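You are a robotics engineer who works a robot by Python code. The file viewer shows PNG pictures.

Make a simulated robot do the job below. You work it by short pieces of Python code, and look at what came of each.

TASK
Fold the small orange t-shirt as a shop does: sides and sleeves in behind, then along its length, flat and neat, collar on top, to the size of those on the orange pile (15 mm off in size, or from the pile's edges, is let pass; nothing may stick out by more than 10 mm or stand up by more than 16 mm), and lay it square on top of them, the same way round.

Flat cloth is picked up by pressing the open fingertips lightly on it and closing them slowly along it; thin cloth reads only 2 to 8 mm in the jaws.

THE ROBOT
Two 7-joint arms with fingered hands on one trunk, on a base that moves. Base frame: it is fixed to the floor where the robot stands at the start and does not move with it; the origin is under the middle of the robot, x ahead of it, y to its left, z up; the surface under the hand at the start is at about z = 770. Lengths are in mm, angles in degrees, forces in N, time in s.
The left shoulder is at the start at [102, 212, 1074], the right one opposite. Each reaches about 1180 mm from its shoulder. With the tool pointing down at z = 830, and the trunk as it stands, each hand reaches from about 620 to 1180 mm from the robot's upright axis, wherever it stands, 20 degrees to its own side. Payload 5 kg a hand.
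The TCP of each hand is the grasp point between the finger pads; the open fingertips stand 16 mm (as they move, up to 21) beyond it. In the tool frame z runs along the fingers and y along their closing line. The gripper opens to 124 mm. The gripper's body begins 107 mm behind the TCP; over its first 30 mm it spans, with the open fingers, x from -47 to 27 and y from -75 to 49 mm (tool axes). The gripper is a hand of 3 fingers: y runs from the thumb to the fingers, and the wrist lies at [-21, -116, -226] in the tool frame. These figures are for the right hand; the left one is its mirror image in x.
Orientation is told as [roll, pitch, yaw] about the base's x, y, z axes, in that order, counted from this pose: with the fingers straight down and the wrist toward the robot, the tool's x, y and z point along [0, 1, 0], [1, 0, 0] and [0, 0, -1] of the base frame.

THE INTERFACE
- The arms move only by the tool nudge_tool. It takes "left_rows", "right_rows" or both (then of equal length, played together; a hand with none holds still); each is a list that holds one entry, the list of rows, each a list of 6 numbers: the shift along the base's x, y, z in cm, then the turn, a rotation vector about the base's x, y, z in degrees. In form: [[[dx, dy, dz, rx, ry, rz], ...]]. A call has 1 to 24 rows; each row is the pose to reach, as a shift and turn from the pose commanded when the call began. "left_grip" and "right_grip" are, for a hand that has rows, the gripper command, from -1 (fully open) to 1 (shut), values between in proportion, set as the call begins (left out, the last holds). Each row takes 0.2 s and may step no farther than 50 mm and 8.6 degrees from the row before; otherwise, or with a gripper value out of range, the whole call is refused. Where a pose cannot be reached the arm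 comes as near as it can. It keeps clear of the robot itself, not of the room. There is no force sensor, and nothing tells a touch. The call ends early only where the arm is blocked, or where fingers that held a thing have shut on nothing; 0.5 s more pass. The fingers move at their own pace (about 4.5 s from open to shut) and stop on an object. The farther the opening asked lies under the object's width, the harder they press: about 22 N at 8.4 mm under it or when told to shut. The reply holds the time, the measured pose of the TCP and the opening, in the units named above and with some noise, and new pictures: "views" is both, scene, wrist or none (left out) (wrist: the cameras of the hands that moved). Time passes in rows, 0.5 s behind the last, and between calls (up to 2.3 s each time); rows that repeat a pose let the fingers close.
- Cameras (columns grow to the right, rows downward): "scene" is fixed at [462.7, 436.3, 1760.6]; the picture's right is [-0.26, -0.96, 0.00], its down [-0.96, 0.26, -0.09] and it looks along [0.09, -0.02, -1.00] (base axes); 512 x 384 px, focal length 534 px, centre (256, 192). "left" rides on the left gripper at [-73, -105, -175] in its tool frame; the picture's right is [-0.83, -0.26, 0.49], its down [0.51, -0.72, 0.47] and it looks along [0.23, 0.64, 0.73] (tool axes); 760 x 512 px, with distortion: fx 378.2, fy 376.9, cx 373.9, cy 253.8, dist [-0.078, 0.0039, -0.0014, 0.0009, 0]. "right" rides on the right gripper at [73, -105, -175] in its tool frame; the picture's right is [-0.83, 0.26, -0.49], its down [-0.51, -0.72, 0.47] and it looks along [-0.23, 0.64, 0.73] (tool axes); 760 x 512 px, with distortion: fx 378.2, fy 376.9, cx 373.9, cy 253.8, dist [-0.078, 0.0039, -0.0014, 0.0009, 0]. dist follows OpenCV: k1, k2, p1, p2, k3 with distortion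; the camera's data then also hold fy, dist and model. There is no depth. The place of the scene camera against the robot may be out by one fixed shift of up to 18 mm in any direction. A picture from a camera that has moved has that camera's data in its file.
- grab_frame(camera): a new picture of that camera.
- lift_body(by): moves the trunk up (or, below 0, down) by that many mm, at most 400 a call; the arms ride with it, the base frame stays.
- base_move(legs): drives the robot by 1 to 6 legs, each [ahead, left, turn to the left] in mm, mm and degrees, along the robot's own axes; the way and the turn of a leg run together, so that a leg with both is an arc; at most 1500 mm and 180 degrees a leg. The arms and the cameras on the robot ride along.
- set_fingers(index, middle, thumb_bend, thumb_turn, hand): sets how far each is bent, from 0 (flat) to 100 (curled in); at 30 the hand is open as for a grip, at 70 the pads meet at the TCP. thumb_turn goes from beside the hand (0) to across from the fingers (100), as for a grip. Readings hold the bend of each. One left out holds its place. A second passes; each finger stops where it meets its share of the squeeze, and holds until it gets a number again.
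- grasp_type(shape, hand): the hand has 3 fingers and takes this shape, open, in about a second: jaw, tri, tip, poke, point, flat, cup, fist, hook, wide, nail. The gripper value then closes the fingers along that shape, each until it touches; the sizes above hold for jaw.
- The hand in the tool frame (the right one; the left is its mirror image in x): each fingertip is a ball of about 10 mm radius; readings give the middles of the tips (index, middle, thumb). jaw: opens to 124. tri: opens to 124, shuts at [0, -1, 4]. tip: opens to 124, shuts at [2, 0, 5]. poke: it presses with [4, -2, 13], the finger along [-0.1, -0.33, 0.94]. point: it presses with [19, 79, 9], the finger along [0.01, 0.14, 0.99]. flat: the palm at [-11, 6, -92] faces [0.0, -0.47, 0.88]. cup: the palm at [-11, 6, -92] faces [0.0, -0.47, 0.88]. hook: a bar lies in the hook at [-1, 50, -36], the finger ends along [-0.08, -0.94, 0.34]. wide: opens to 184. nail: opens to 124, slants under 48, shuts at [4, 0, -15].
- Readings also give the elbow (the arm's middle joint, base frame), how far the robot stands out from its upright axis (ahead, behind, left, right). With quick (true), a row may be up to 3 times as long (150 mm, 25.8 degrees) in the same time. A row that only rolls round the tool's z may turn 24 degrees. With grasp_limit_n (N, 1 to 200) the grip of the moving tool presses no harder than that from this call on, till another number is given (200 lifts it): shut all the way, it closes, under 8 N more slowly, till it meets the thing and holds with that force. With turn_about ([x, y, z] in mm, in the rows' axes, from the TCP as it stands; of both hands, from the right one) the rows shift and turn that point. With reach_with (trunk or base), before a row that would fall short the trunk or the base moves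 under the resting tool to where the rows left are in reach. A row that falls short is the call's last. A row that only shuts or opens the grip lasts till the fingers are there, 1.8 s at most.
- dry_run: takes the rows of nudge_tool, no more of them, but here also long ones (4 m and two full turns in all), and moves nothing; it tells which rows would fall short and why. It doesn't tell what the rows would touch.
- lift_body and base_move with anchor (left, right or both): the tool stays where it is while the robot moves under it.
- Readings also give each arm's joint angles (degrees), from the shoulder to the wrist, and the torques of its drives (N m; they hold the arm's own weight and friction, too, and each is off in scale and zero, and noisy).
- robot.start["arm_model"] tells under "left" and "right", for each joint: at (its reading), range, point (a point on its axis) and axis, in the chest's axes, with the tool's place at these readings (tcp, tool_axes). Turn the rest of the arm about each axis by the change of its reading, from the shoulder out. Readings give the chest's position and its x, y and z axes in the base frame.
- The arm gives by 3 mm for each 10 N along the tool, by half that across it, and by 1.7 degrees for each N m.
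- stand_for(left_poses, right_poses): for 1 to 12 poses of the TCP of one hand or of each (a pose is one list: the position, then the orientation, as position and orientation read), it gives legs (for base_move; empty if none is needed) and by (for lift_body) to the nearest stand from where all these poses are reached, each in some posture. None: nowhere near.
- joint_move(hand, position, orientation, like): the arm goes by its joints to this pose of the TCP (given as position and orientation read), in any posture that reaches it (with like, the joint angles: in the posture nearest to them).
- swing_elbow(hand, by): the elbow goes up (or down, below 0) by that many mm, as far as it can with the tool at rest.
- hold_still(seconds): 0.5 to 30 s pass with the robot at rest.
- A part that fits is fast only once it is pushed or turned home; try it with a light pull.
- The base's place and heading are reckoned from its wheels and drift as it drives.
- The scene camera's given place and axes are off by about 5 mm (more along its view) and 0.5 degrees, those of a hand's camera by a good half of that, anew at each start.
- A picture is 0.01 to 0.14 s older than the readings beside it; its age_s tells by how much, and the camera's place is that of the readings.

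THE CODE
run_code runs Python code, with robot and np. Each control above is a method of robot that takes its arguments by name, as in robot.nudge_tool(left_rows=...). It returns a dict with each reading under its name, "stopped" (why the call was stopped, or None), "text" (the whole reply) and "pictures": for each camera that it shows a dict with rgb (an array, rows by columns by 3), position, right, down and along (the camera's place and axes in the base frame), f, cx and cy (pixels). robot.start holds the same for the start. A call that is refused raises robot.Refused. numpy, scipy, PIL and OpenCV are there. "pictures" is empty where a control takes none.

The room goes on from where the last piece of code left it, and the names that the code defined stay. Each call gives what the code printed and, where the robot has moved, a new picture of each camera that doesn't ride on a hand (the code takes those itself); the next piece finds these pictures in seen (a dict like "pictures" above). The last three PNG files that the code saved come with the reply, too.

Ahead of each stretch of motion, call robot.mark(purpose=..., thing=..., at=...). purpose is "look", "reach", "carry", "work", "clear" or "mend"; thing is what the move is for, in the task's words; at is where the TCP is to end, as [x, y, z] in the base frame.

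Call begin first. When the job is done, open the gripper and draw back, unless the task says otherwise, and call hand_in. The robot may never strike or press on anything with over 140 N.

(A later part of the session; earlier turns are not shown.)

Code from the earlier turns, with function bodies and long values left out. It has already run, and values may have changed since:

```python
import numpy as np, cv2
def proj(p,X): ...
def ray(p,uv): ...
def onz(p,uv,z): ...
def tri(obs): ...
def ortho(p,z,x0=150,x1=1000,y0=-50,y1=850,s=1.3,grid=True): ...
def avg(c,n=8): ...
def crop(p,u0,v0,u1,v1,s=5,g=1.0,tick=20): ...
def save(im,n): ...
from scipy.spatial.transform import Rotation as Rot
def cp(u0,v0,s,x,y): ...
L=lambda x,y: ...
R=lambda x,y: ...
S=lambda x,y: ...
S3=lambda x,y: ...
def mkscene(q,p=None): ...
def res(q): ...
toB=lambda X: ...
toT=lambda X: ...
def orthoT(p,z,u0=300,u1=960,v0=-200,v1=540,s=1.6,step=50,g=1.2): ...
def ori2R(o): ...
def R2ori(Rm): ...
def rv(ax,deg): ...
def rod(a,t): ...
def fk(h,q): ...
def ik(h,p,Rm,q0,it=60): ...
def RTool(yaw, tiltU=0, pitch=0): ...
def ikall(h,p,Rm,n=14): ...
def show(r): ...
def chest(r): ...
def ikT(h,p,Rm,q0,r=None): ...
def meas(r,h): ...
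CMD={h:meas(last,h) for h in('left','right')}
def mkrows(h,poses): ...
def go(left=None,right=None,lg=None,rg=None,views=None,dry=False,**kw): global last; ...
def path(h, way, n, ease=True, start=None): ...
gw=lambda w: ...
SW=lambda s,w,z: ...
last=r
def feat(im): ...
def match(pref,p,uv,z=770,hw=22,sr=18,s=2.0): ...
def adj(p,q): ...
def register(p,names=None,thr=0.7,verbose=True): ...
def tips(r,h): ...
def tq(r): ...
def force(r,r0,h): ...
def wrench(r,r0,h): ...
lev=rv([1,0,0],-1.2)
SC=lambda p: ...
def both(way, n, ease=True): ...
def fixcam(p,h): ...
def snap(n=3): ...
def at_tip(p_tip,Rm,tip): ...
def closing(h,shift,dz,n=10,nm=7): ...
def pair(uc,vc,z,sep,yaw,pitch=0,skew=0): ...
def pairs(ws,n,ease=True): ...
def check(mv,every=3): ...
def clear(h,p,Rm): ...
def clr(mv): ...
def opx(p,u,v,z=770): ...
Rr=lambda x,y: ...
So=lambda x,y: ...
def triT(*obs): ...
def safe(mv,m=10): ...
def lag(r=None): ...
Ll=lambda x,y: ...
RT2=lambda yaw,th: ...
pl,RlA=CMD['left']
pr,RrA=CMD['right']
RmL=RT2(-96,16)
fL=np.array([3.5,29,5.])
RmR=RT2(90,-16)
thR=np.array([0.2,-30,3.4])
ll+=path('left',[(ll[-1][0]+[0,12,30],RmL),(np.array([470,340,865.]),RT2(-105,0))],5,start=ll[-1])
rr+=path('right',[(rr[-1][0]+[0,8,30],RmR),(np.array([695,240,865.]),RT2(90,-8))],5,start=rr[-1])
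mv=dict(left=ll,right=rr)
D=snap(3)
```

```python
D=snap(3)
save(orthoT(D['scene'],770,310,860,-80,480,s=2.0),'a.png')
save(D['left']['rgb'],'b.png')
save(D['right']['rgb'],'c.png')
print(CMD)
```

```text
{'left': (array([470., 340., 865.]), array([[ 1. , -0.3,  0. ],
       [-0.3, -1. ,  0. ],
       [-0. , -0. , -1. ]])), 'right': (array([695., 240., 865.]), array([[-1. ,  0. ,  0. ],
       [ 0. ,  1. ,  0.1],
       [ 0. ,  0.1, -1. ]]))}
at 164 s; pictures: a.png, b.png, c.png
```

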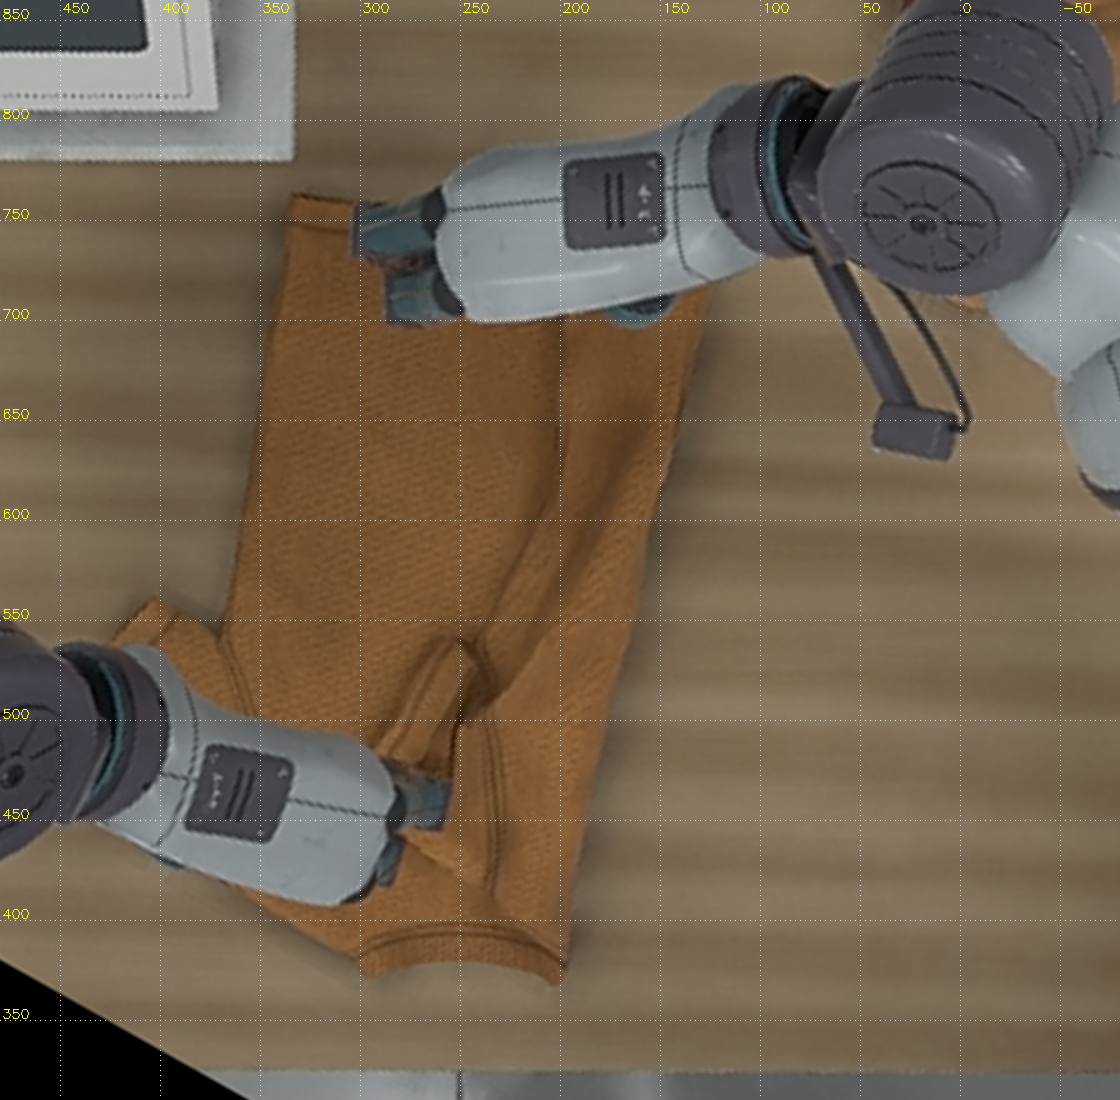

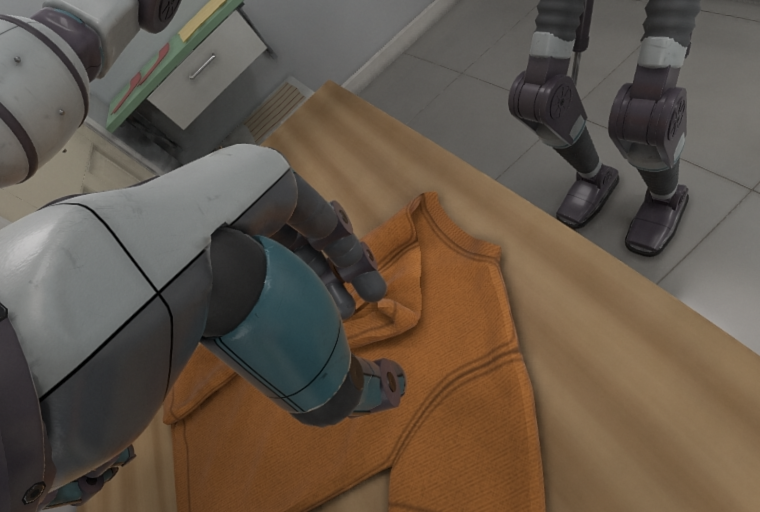

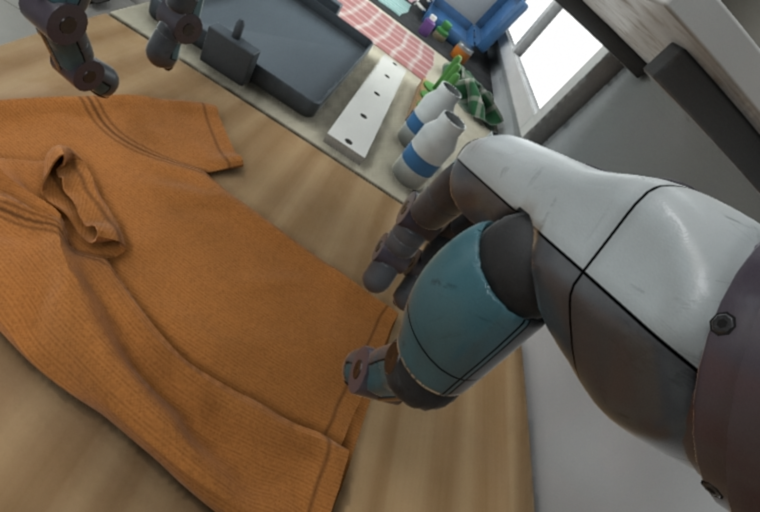

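```python
save(crop(D['right'],0,110,220,330,s=5,g=1.3),'a.png')
save(crop(D['left'],300,170,540,410,s=4.5,g=1.3),'b.png')
save(orthoT(D['right'],778,340,800,100,480,s=2.4),'c.png')
print(last['text'][:3000])
```

```text
time: 164.3
left_position: [370.2, 446.4, 865.3]
left_orientation: [0.2, -0.3, -90.6]
left_width: 38.5
left_shape: jaw
left_bend: [58.0, 58.0, 57.0, 100.0]
left_fingertips: [[-7.9, 28.9, 5.0], [15.5, 29.8, 4.6], [-0.5, -29.3, 3.5]]
left_joint angles: [88.0, 51.3, -64.9, 96.9, 108.2, -83.9, -77.2]
left_joint torques: [36.83, 10.06, 14.58, 4.0, 0.97, -0.73, 0.09]
left_elbow: [-43.9, 640.0, 1079.1]
right_position: [612.7, 405.5, 866.3]
right_orientation: [0.3, -8.1, 104.4]
right_width: 39.0
right_shape: jaw
right_bend: [58.0, 58.0, 58.0, 100.0]
right_fingertips: [[8.2, 29.0, 5.4], [-15.4, 28.9, 5.1], [1.0, -29.7, 3.0]]
right_joint angles: [91.6, 21.9, -63.1, 71.8, 89.9, -60.7, -41.4]
right_joint torques: [49.57, 1.18, 16.91, 10.09, 0.57, 0.89, 0.2]
right_elbow: [483.0, -131.0, 1038.8]
left joints allow a turn about the tool's z of: [120.0, -220.0]
right joints allow a turn about the tool's z of: [210.0, -90.0]
trunk travel left (down, up): [-423.0, 141.0]
robot x, y, heading: [-120.0, -26.3, 26.6]
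stands out: [900.0, 260.0, 660.0, 460.0]
chest position: [-65.4, -2.0, 1237.3]
chest axes: [[0.7893, 0.3944, -0.4706], [-0.447, 0.8945, 0.0001], [0.4211, 0.2103, 0.8823]]
at 164 s; pictures: a.png, b.png, c.png
```

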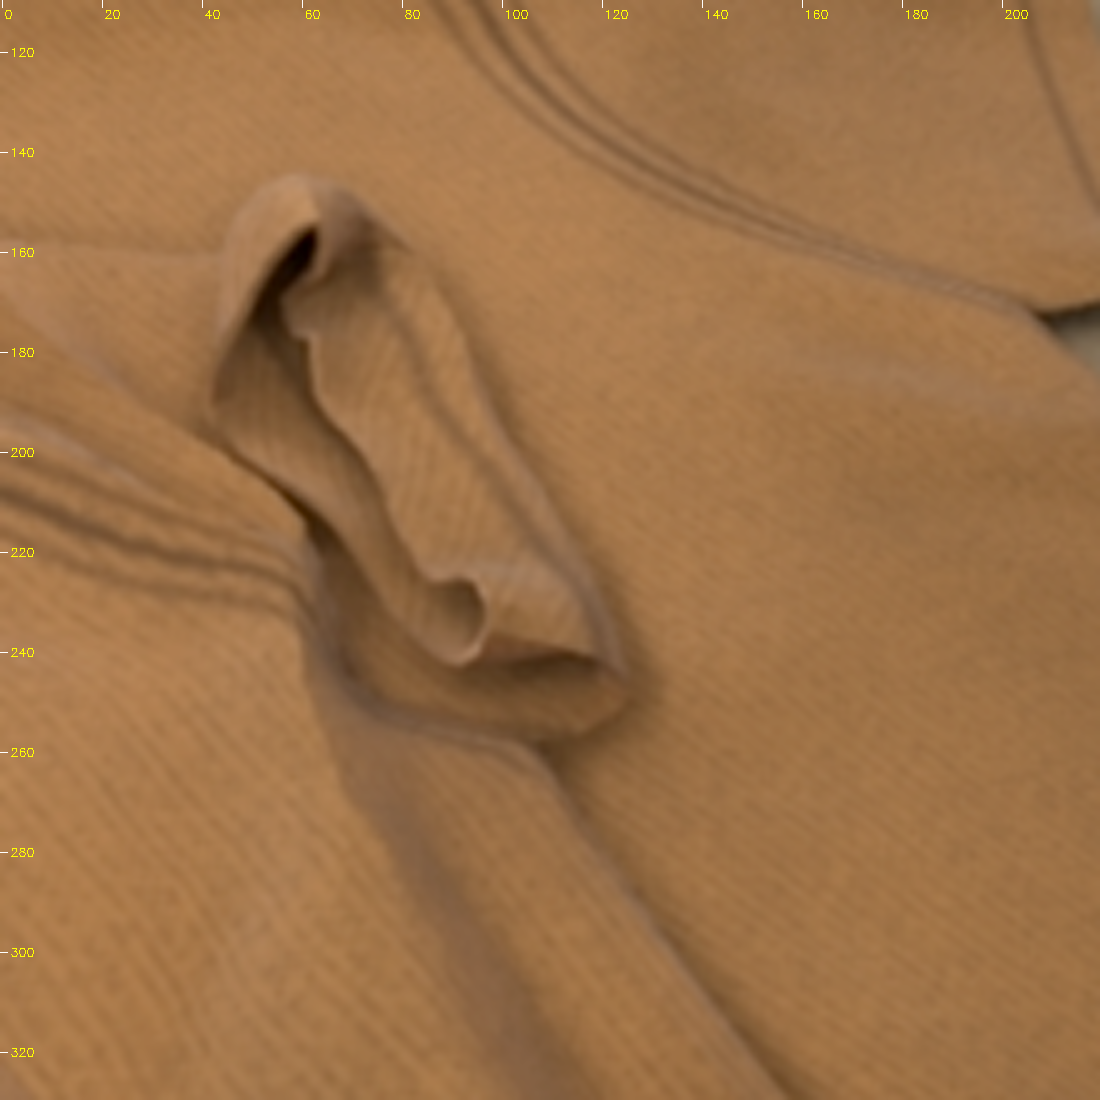

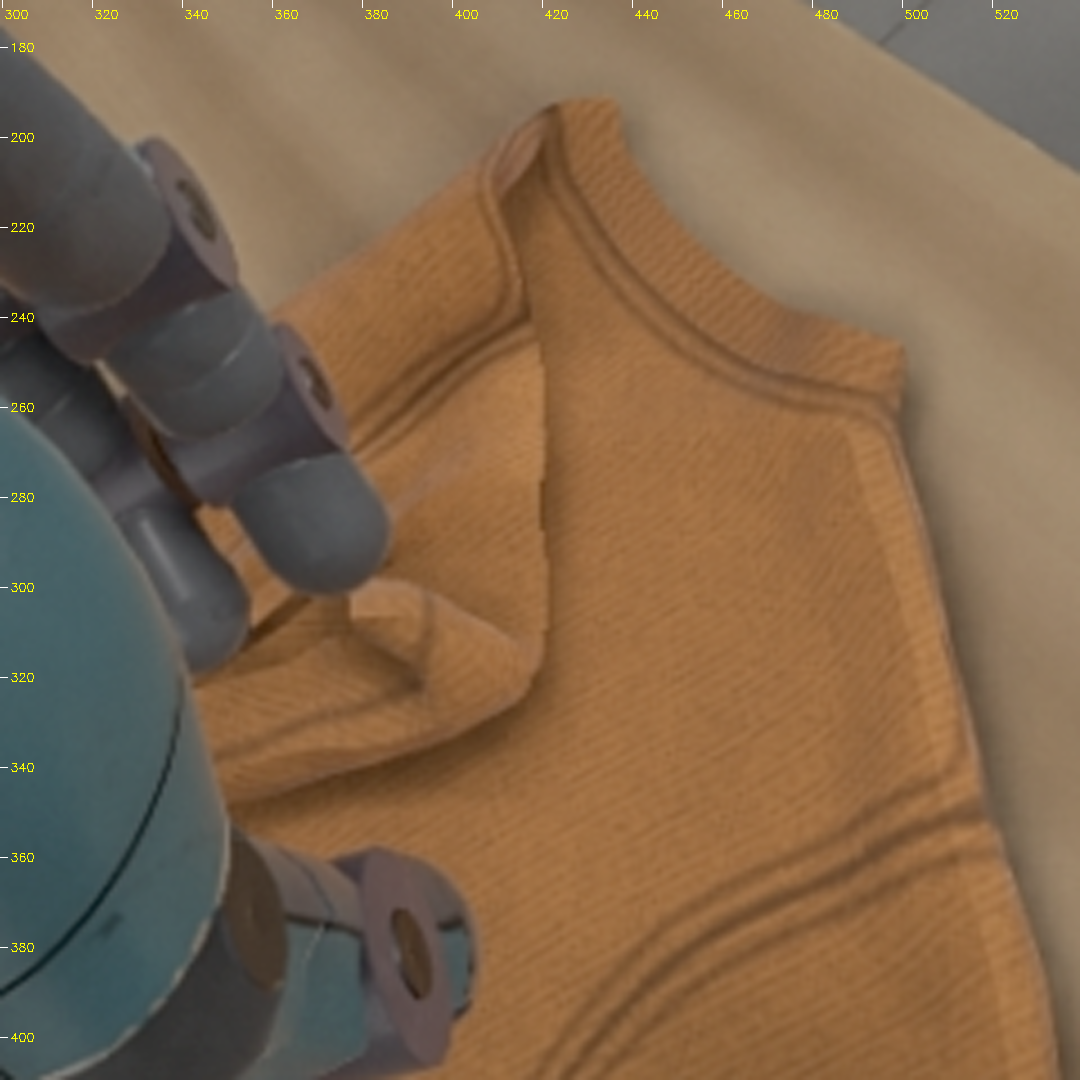

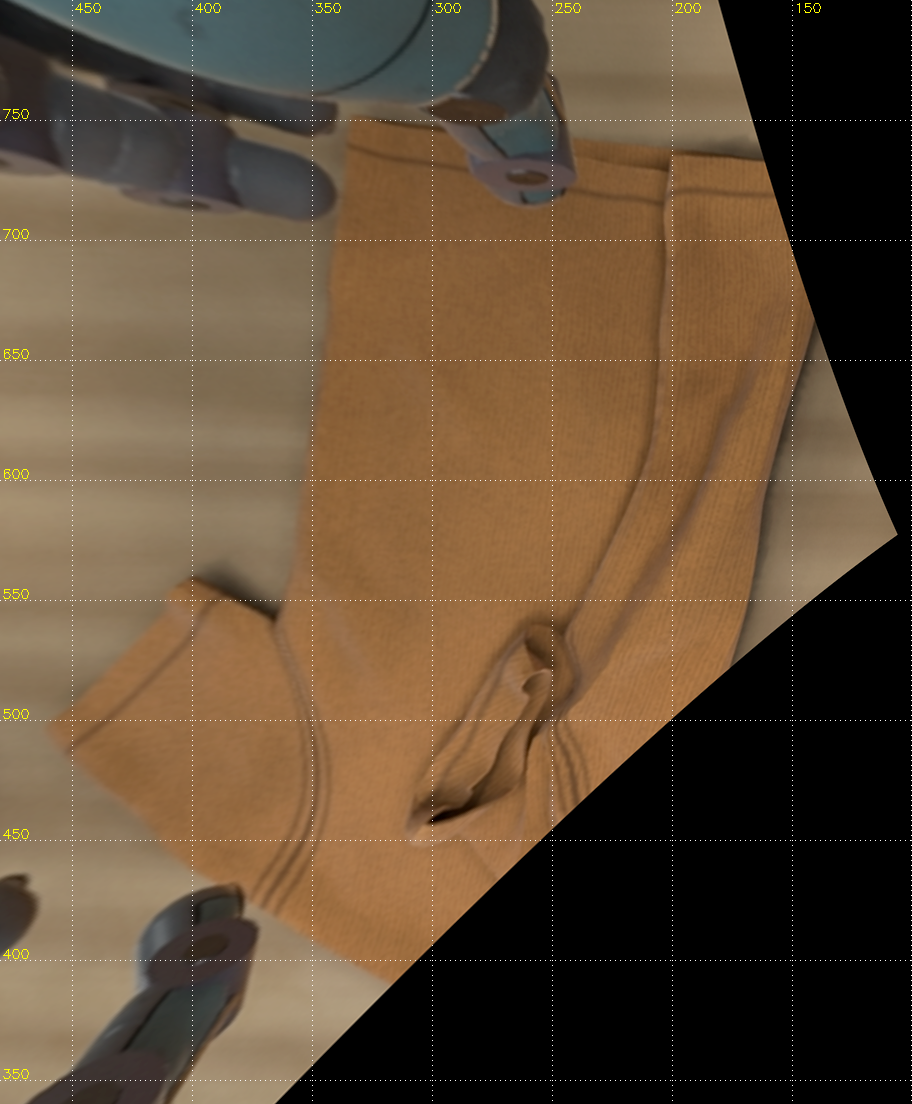

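```python
c=opx(D['scene'],490,265); print(c)
u0,v0=int(c[0])-45,int(c[1])-45
D5=snap(8)
save(crop(D5['scene'],u0,v0,u0+90,v0+90,s=12,g=1.3,tick=10),'a.png')
for z in (785,795,805):
    print(z,[toT(onz(D['right'],uv,z)).round(0).tolist() for uv in [(59,146),(57,170),(63,192),(85,224),(92,242),(43,190),(123,245)]])
    print(z,[toT(onz(D['left'],uv,z)).round(0).tolist() for uv in [(378,303),(395,302),(418,317),(350,345)]])
```

```text
[296.  270.3]
785 [[455.0, 302.0, 785.0], [470.0, 283.0, 785.0], [485.0, 269.0, 785.0], [512.0, 256.0, 785.0], [524.0, 247.0, 785.0], [476.0, 263.0, 785.0], [539.0, 256.0, 785.0]]
785 [[471.0, 269.0, 785.0], [459.0, 280.0, 785.0], [452.0, 306.0, 785.0], [511.0, 282.0, 785.0]]
795 [[462.0, 294.0, 795.0], [476.0, 275.0, 795.0], [491.0, 262.0, 795.0], [517.0, 250.0, 795.0], [528.0, 241.0, 795.0], [482.0, 256.0, 795.0], [543.0, 250.0, 795.0]]
795 [[469.0, 277.0, 795.0], [458.0, 287.0, 795.0], [451.0, 312.0, 795.0], [507.0, 289.0, 795.0]]
805 [[469.0, 285.0, 805.0], [483.0, 268.0, 805.0], [497.0, 256.0, 805.0], [522.0, 243.0, 805.0], [532.0, 235.0, 805.0], [489.0, 250.0, 805.0], [546.0, 244.0, 805.0]]
805 [[467.0, 284.0, 805.0], [456.0, 295.0, 805.0], [450.0, 318.0, 805.0], [504.0, 296.0, 805.0]]
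at 164 s; pictures: a.png
```

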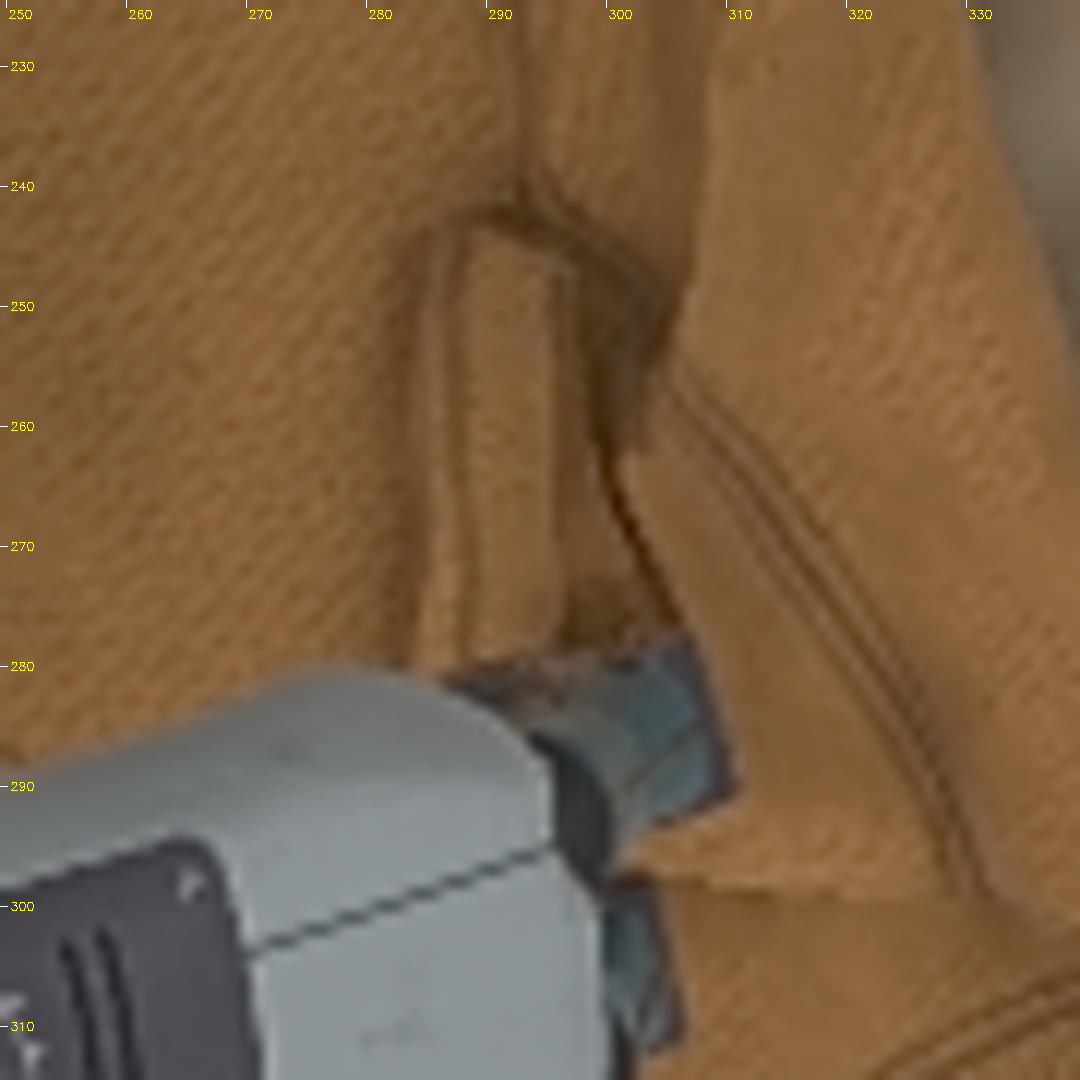

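```python
# registration from flat features
for nm,uv,sc in [('armpit',(207,172),(542,370))]:
    print(nm,toT(onz(D5['right'],uv,773)).round(1))
inner=[(43,190),(50,202),(62,211),(75,228),(85,238),(92,242)]
outer=[(57,170),(61,177),(63,192),(73,204),(78,216),(85,224)]
im=crop(D5['scene'],u0,v0,u0+90,v0+90,s=12,g=1.3,tick=10)
cols={780:(255,0,0),790:(0,255,0),800:(0,128,255),810:(255,255,255)}
for z,cx in cols.items():
    for pts,rad in ((inner,4),(outer,7)):
        for uv in pts:
            X=toT(onz(D5['right'],uv,z))+[3,0,0]
            q=proj(D5['scene'],toB(X)); cv2.circle(im,(int((q[0]-u0+.5)*12),int((q[1]-v0+.5)*12)),rad,cx,-1 if rad==4 else 2)
save(im,'a.png')
print(toT(D5['right']['position']),toT(D5['left']['position']),toT(D5['scene']['position']))
save(orthoT(D5['scene'],773,480,620,320,460,s=6,step=20),'b.png')
save(orthoT(D5['right'],773,480,620,320,460,s=6,step=20),'c.png')
```

```text
armpit [539.5 371.8 773. ]
[ 625.   106.7 1021.3] [ 426.7  462.2 1038.1] [ 567.3  303.9 1757.6]
at 164 s; pictures: a.png, b.png, c.png
```

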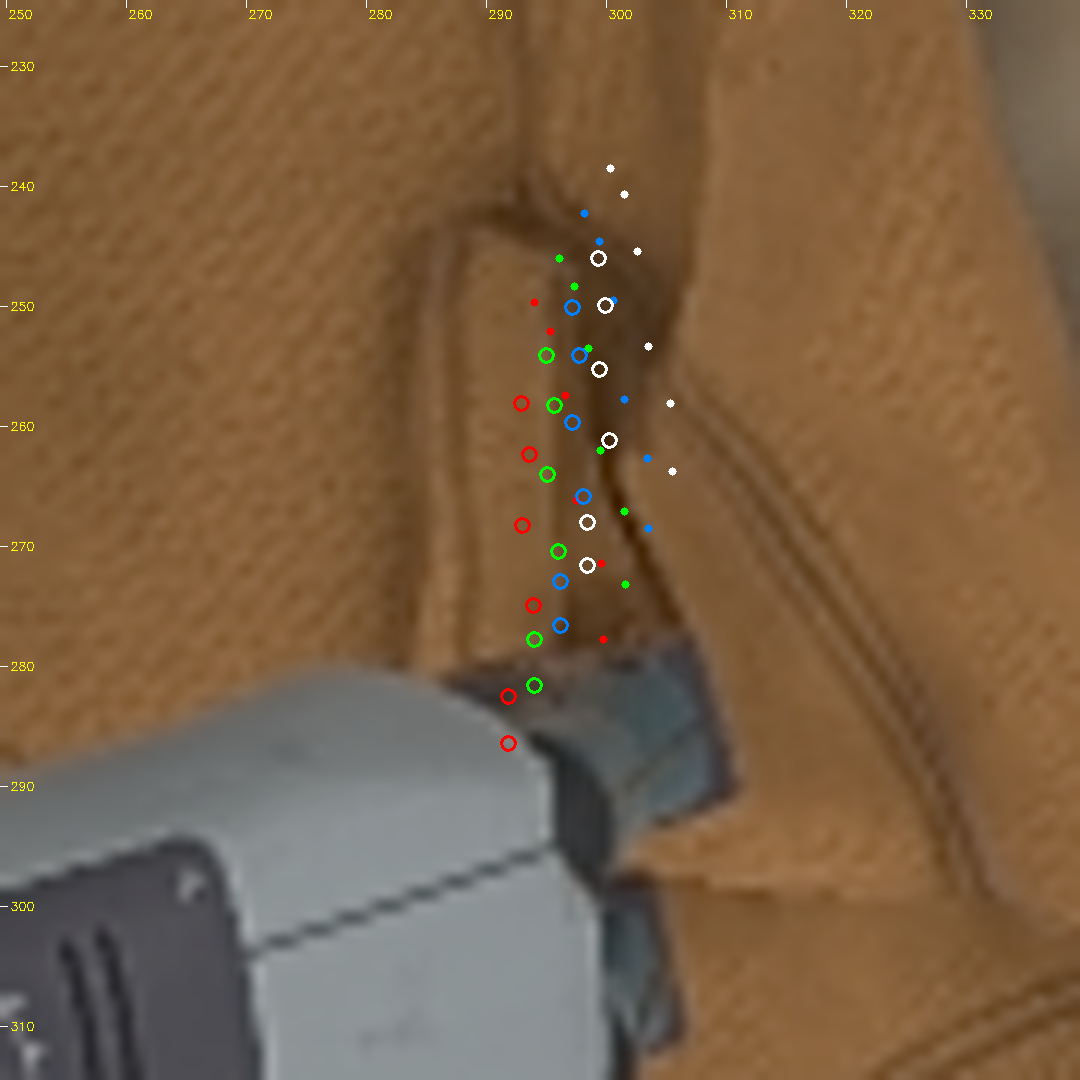

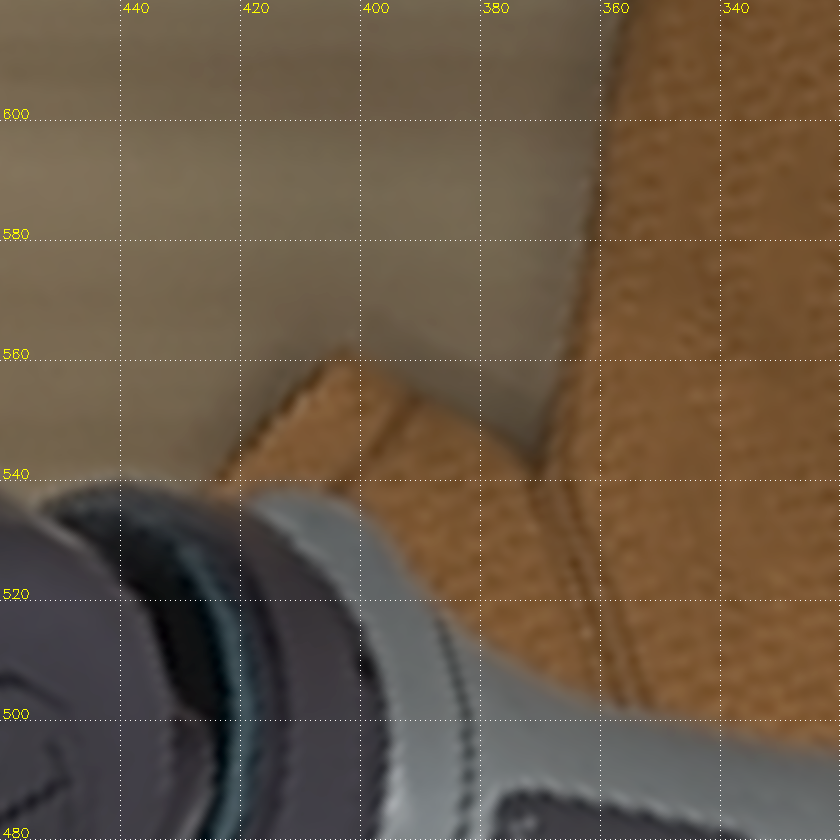

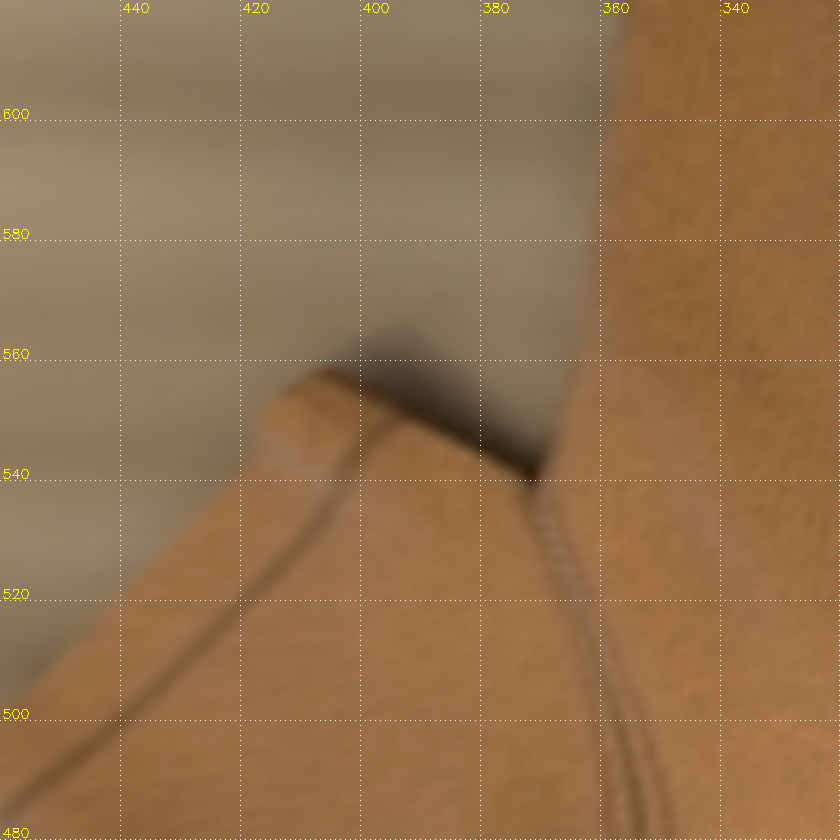

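```python
print(lev, Rot.from_matrix(lev).as_rotvec(degrees=True))
RL=RTool(-116.6)@lev; RR=RTool(85)
pL=np.array([479.6,277.6,798.5]); pR=np.array([685,197,784.])
mv=dict(left=path('left',[(pL+[-1,6,35],RL),(pL,RL)],9),right=path('right',[(pR+[1,4,30],RR),(pR,RR)],9))
safe(mv)
robot.mark(purpose='mend',thing='right sleeve of the small orange t-shirt',at=list(map(float,toB(pL))))
r=go(**mv); lag()
D=snap(3)
save(D['left']['rgb'],'b.png'); save(D['right']['rgb'],'c.png')
save(orthoT(D['scene'],770,310,860,-80,480,s=2.0),'a.png')
```

```text
[[ 1.  0.  0.]
 [ 0.  1.  0.]
 [ 0. -0.  1.]] [-1.2  0.   0. ]
left {'shelf': 95, 'wall': 321, 'table': 68}
right {'shelf': 76, 'wall': 159, 'table': 54}
left 0/33 0/31 0/32 [ 90.  44. -74.  92. 108. -83. -86.] [ 168.  592. 1060.]
right 0/44 0/46 0/46 [ 86.  23. -63.  74.  78. -62. -35.] [ 415. -262. 1002.]
left T [479.1 277.4 798.4] ori [-0.1, -1.2, -102.2] w 38.5 q [ 86.  43. -68.  92. 105. -86. -86.] elb [ 164.  587. 1041.]
right T [683.7 197.1 786. ] ori [-0.1, -0.2, 99.4] w 39.3 q [ 89.  25. -68.  74.  82. -59. -34.] elb [ 423. -270. 1021.]
t 166.6 stopped None
 lag left [-0.5 -0.2 -0.1]
 lag right [-1.3  0.1  2. ]
at 167 s; pictures: scene, b.png, c.png, a.png
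```

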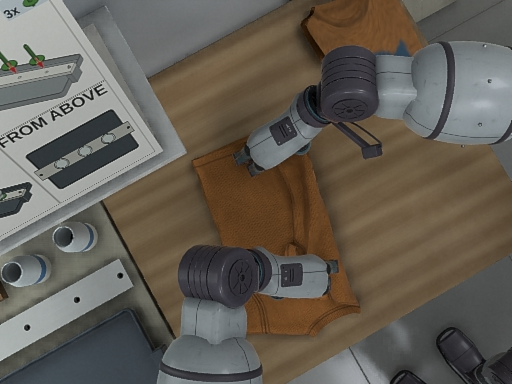

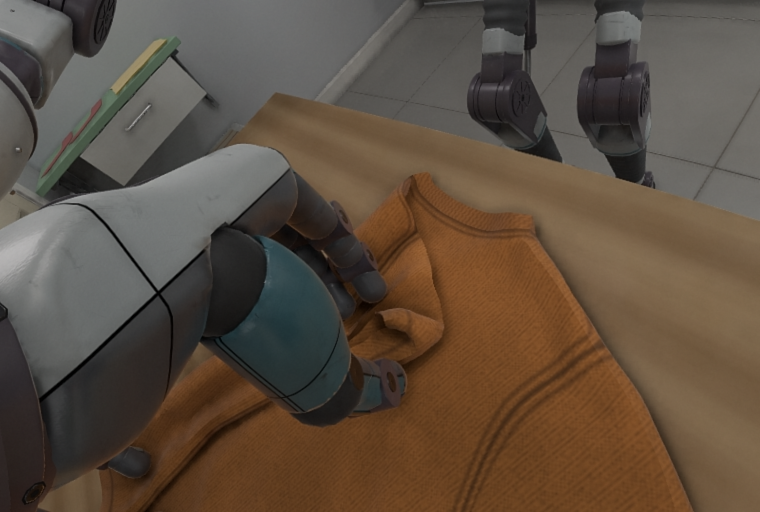

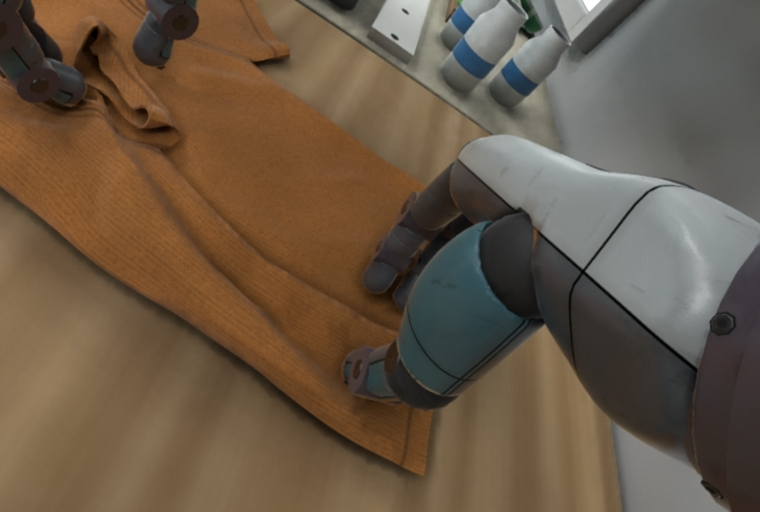

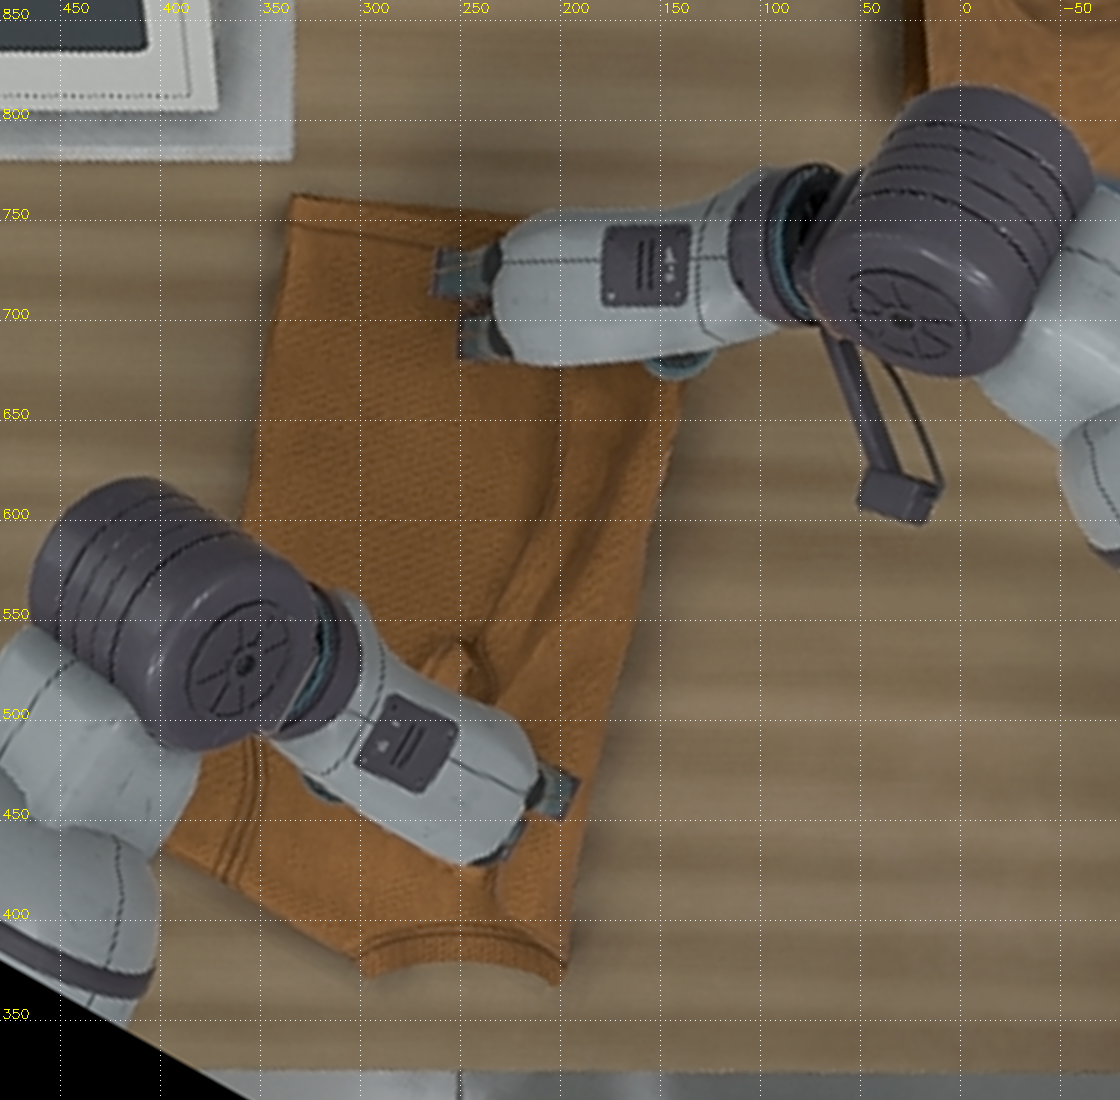

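```python
save(crop(D['right'],0,0,210,170,s=5.5,g=1.3),'a.png')
save(crop(D['left'],300,240,480,420,s=6,g=1.3),'b.png')
```

```text
at 167 s; pictures: a.png, b.png
```

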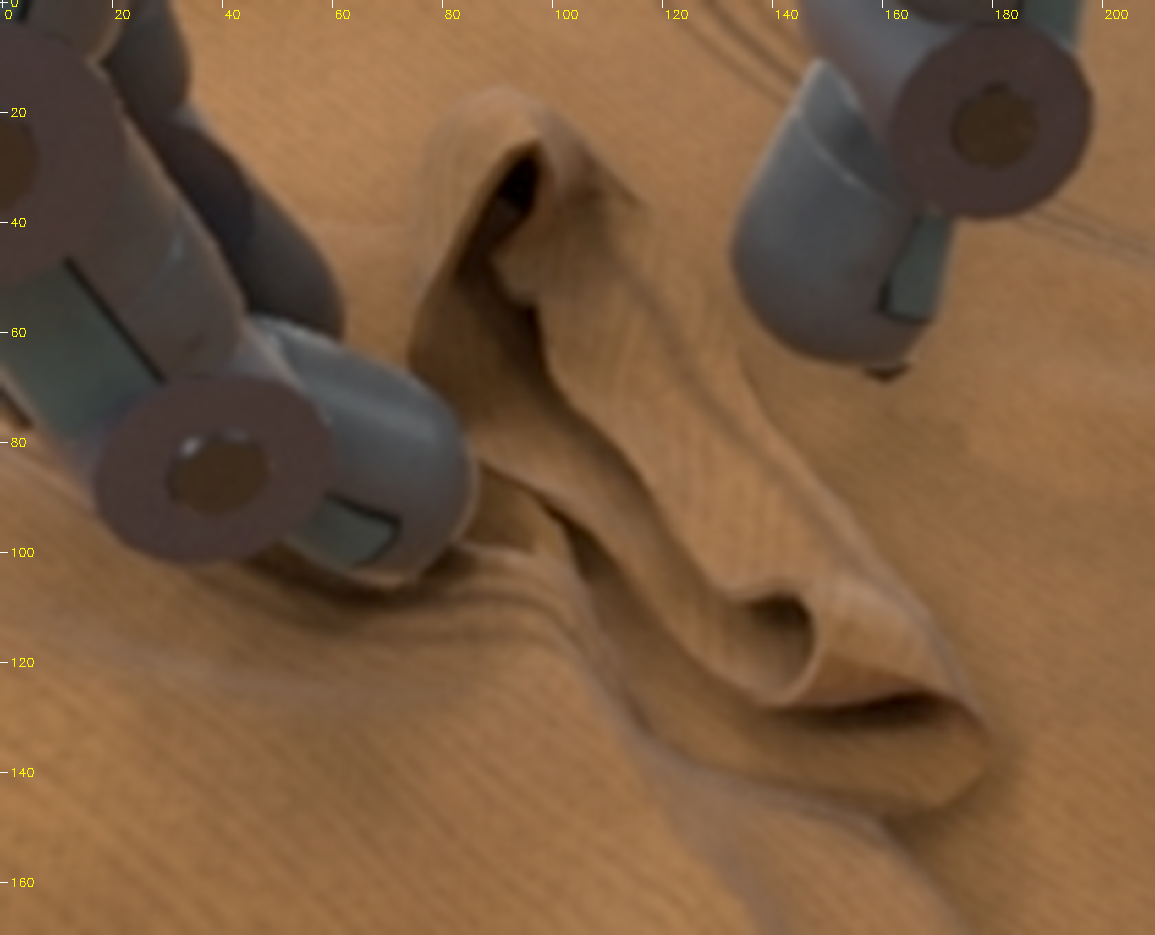

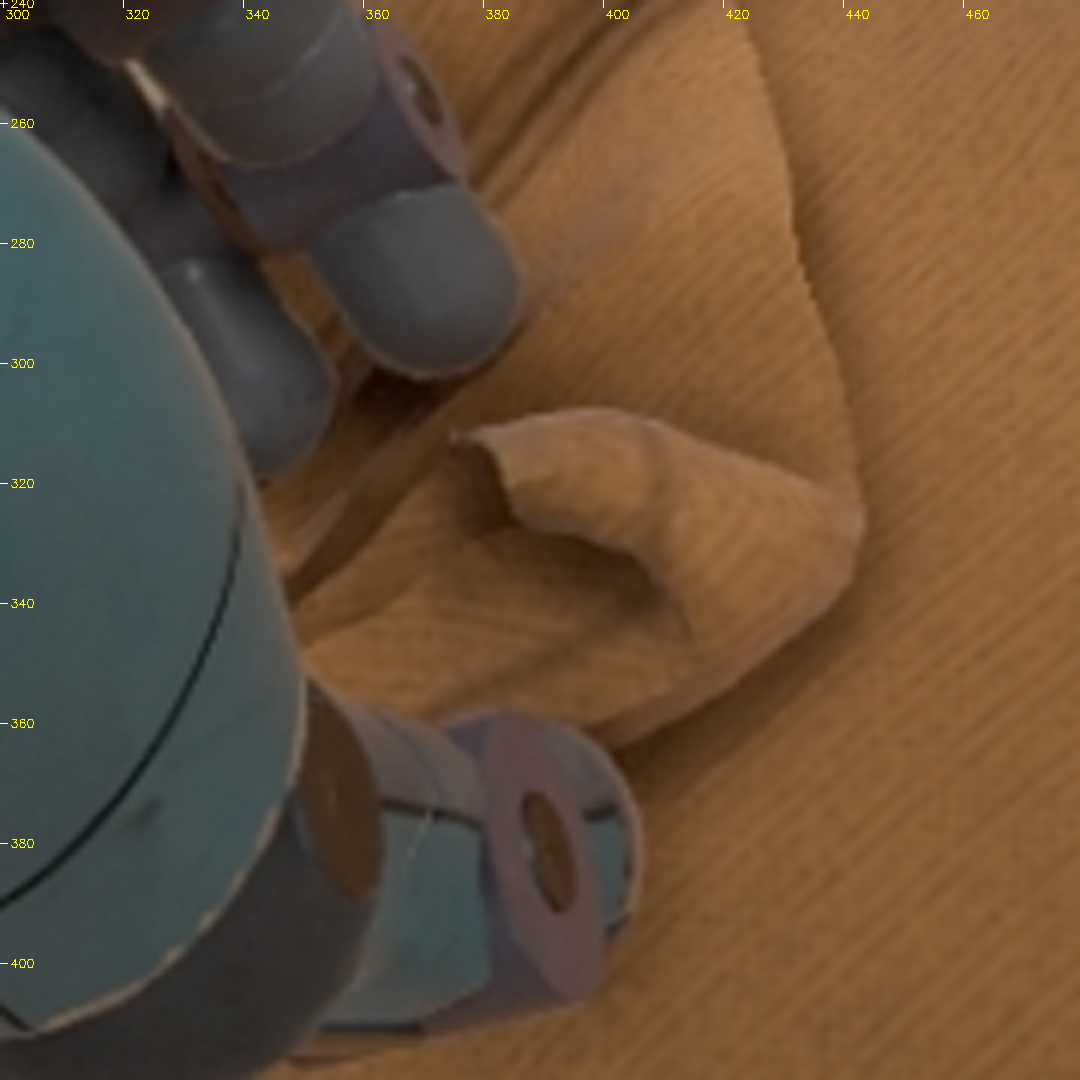

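```python
p,Rm=CMD['left']; y=Rm[:,1].copy(); y[2]=0; y/=np.linalg.norm(y)
dz=[-2.5,-3,-3,-2,-1,0,1,2,2,2]
rows=[(p-y*8*min(1,(i+1)/7)+[0,0,dz[i]],Rm) for i in range(10)]
r=go(left=rows,lg=1); lag()
D=snap(3)
save(crop(D['right'],0,0,210,170,s=5.5,g=1.3),'a.png')
save(crop(D['left'],300,240,480,420,s=6,g=1.3),'b.png')
```

```text
left T [482.9 284.5 800.6] ori [-0.1, -1.2, -102.2] w 0.0 q [ 86.  43. -68.  91. 105. -86. -86.] elb [ 164.  587. 1042.]
right T [683.7 197.1 785.9] ori [-0.2, -0.1, 99.5] w 39.0 q [ 89.  25. -68.  74.  82. -59. -34.] elb [ 423. -270. 1021.]
t 168.9 stopped None
 lag left [-0.3 -0.3  0.1]
 lag right [-1.3  0.1  1.9]
at 169 s; pictures: scene, a.png, b.png
```

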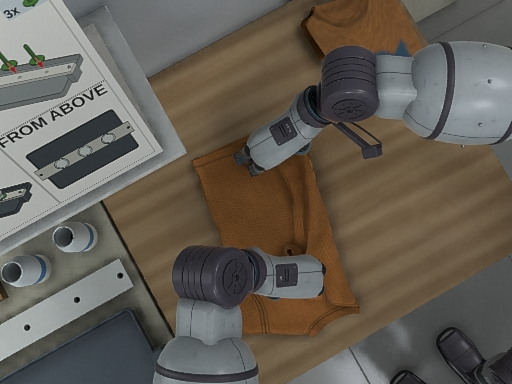

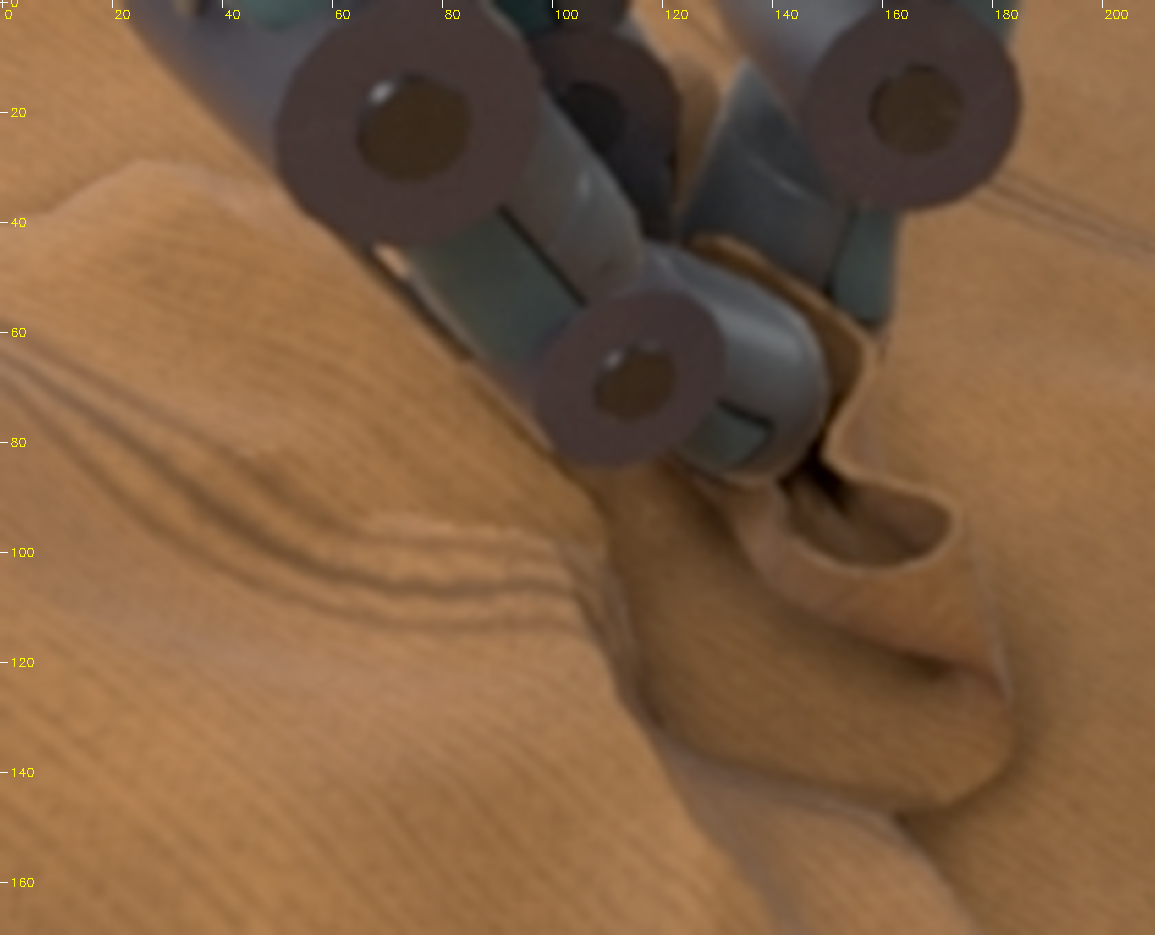

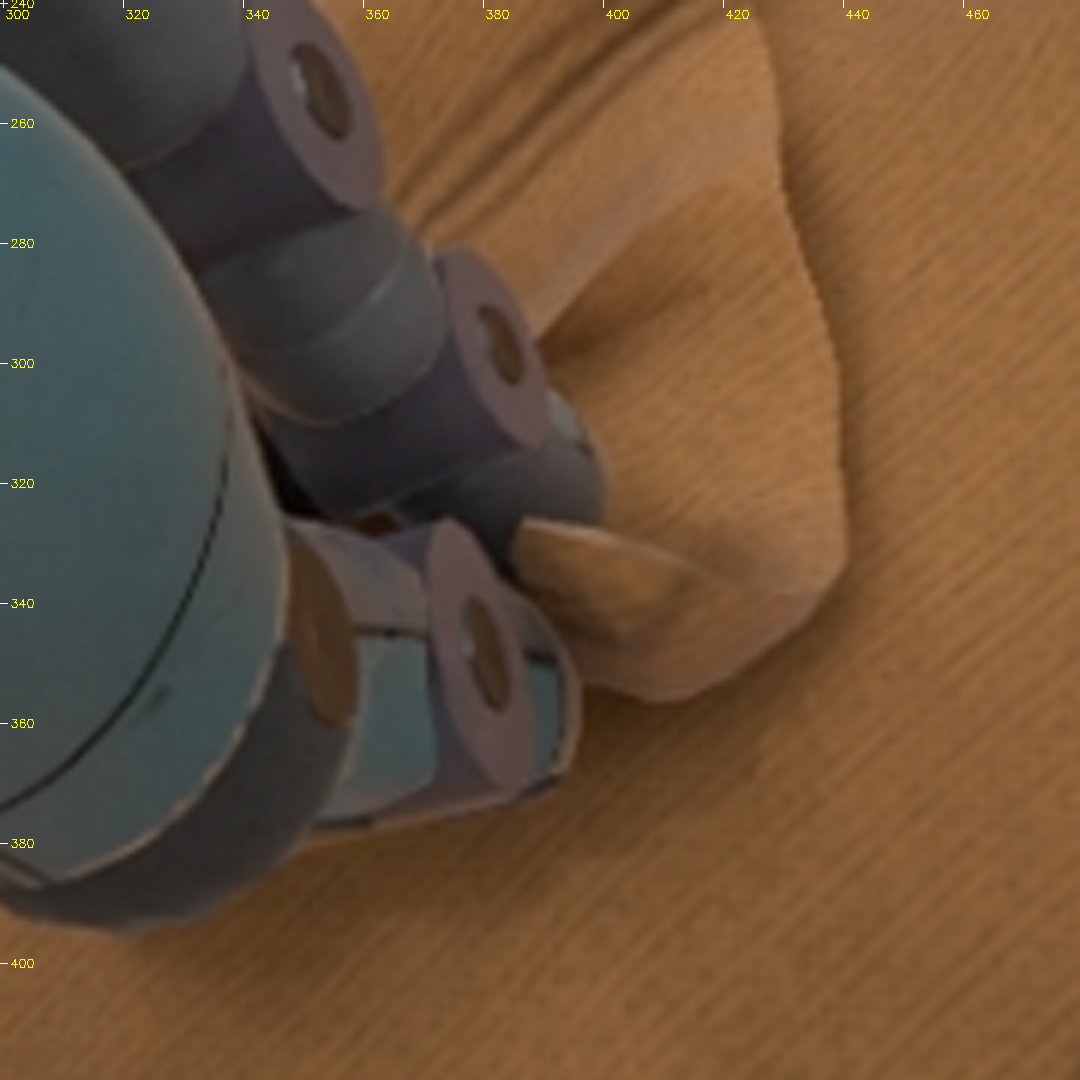

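```python
O_=np.array([368,250.]); ang=np.radians(-9)
def SW(s,w,z): return np.array([O_[0]+s*np.cos(ang)-w*np.sin(ang),O_[1]+s*np.sin(ang)+w*np.cos(ang),z])
def toSW(p): d=np.array(p[:2],float)-O_; return np.array([d[0]*np.cos(ang)+d[1]*np.sin(ang),-d[0]*np.sin(ang)+d[1]*np.cos(ang)]).round(1)
way=[(SW(104,30,840),RTool(-113,0,-3)),(SW(101,-40,885),RTool(-106,0,-10)),(SW(100,-105,880),RTool(-102,0,-12))]
mv=dict(left=path('left',way,13)); safe(mv)
robot.mark(purpose='mend',thing='right sleeve of the small orange t-shirt',at=list(map(float,toB(way[-1][0]))))
r=go(**mv); lag()
D=snap(3)
save(D['left']['rgb'],'b.png'); save(D['right']['rgb'],'c.png')
save(orthoT(D['scene'],770,310,860,-80,480,s=2.0),'a.png')
```

```text
left {'shelf': 92, 'wall': 318, 'table': 78}
left 0/31 0/31 0/33 0/35 [ 93.  35. -73. 100. 108. -80. -51.] [ 224.  547. 1062.]
left T [449.9 130.4 880.7] ori [-11.9, -2.7, -87.4] w 0.0 q [ 91.  35. -70. 100. 107. -81. -51.] elb [ 222.  544. 1053.]
right T [683.7 197.  786. ] ori [-0.1, -0.1, 99.5] w 30.7 q [ 89.  25. -68.  74.  82. -59. -34.] elb [ 423. -270. 1022.]
t 172.0 stopped None
 lag left [-0.5 -0.2  0.7]
 lag right [-1.3 -0.   2. ]
at 172 s; pictures: scene, b.png, c.png, a.png
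```

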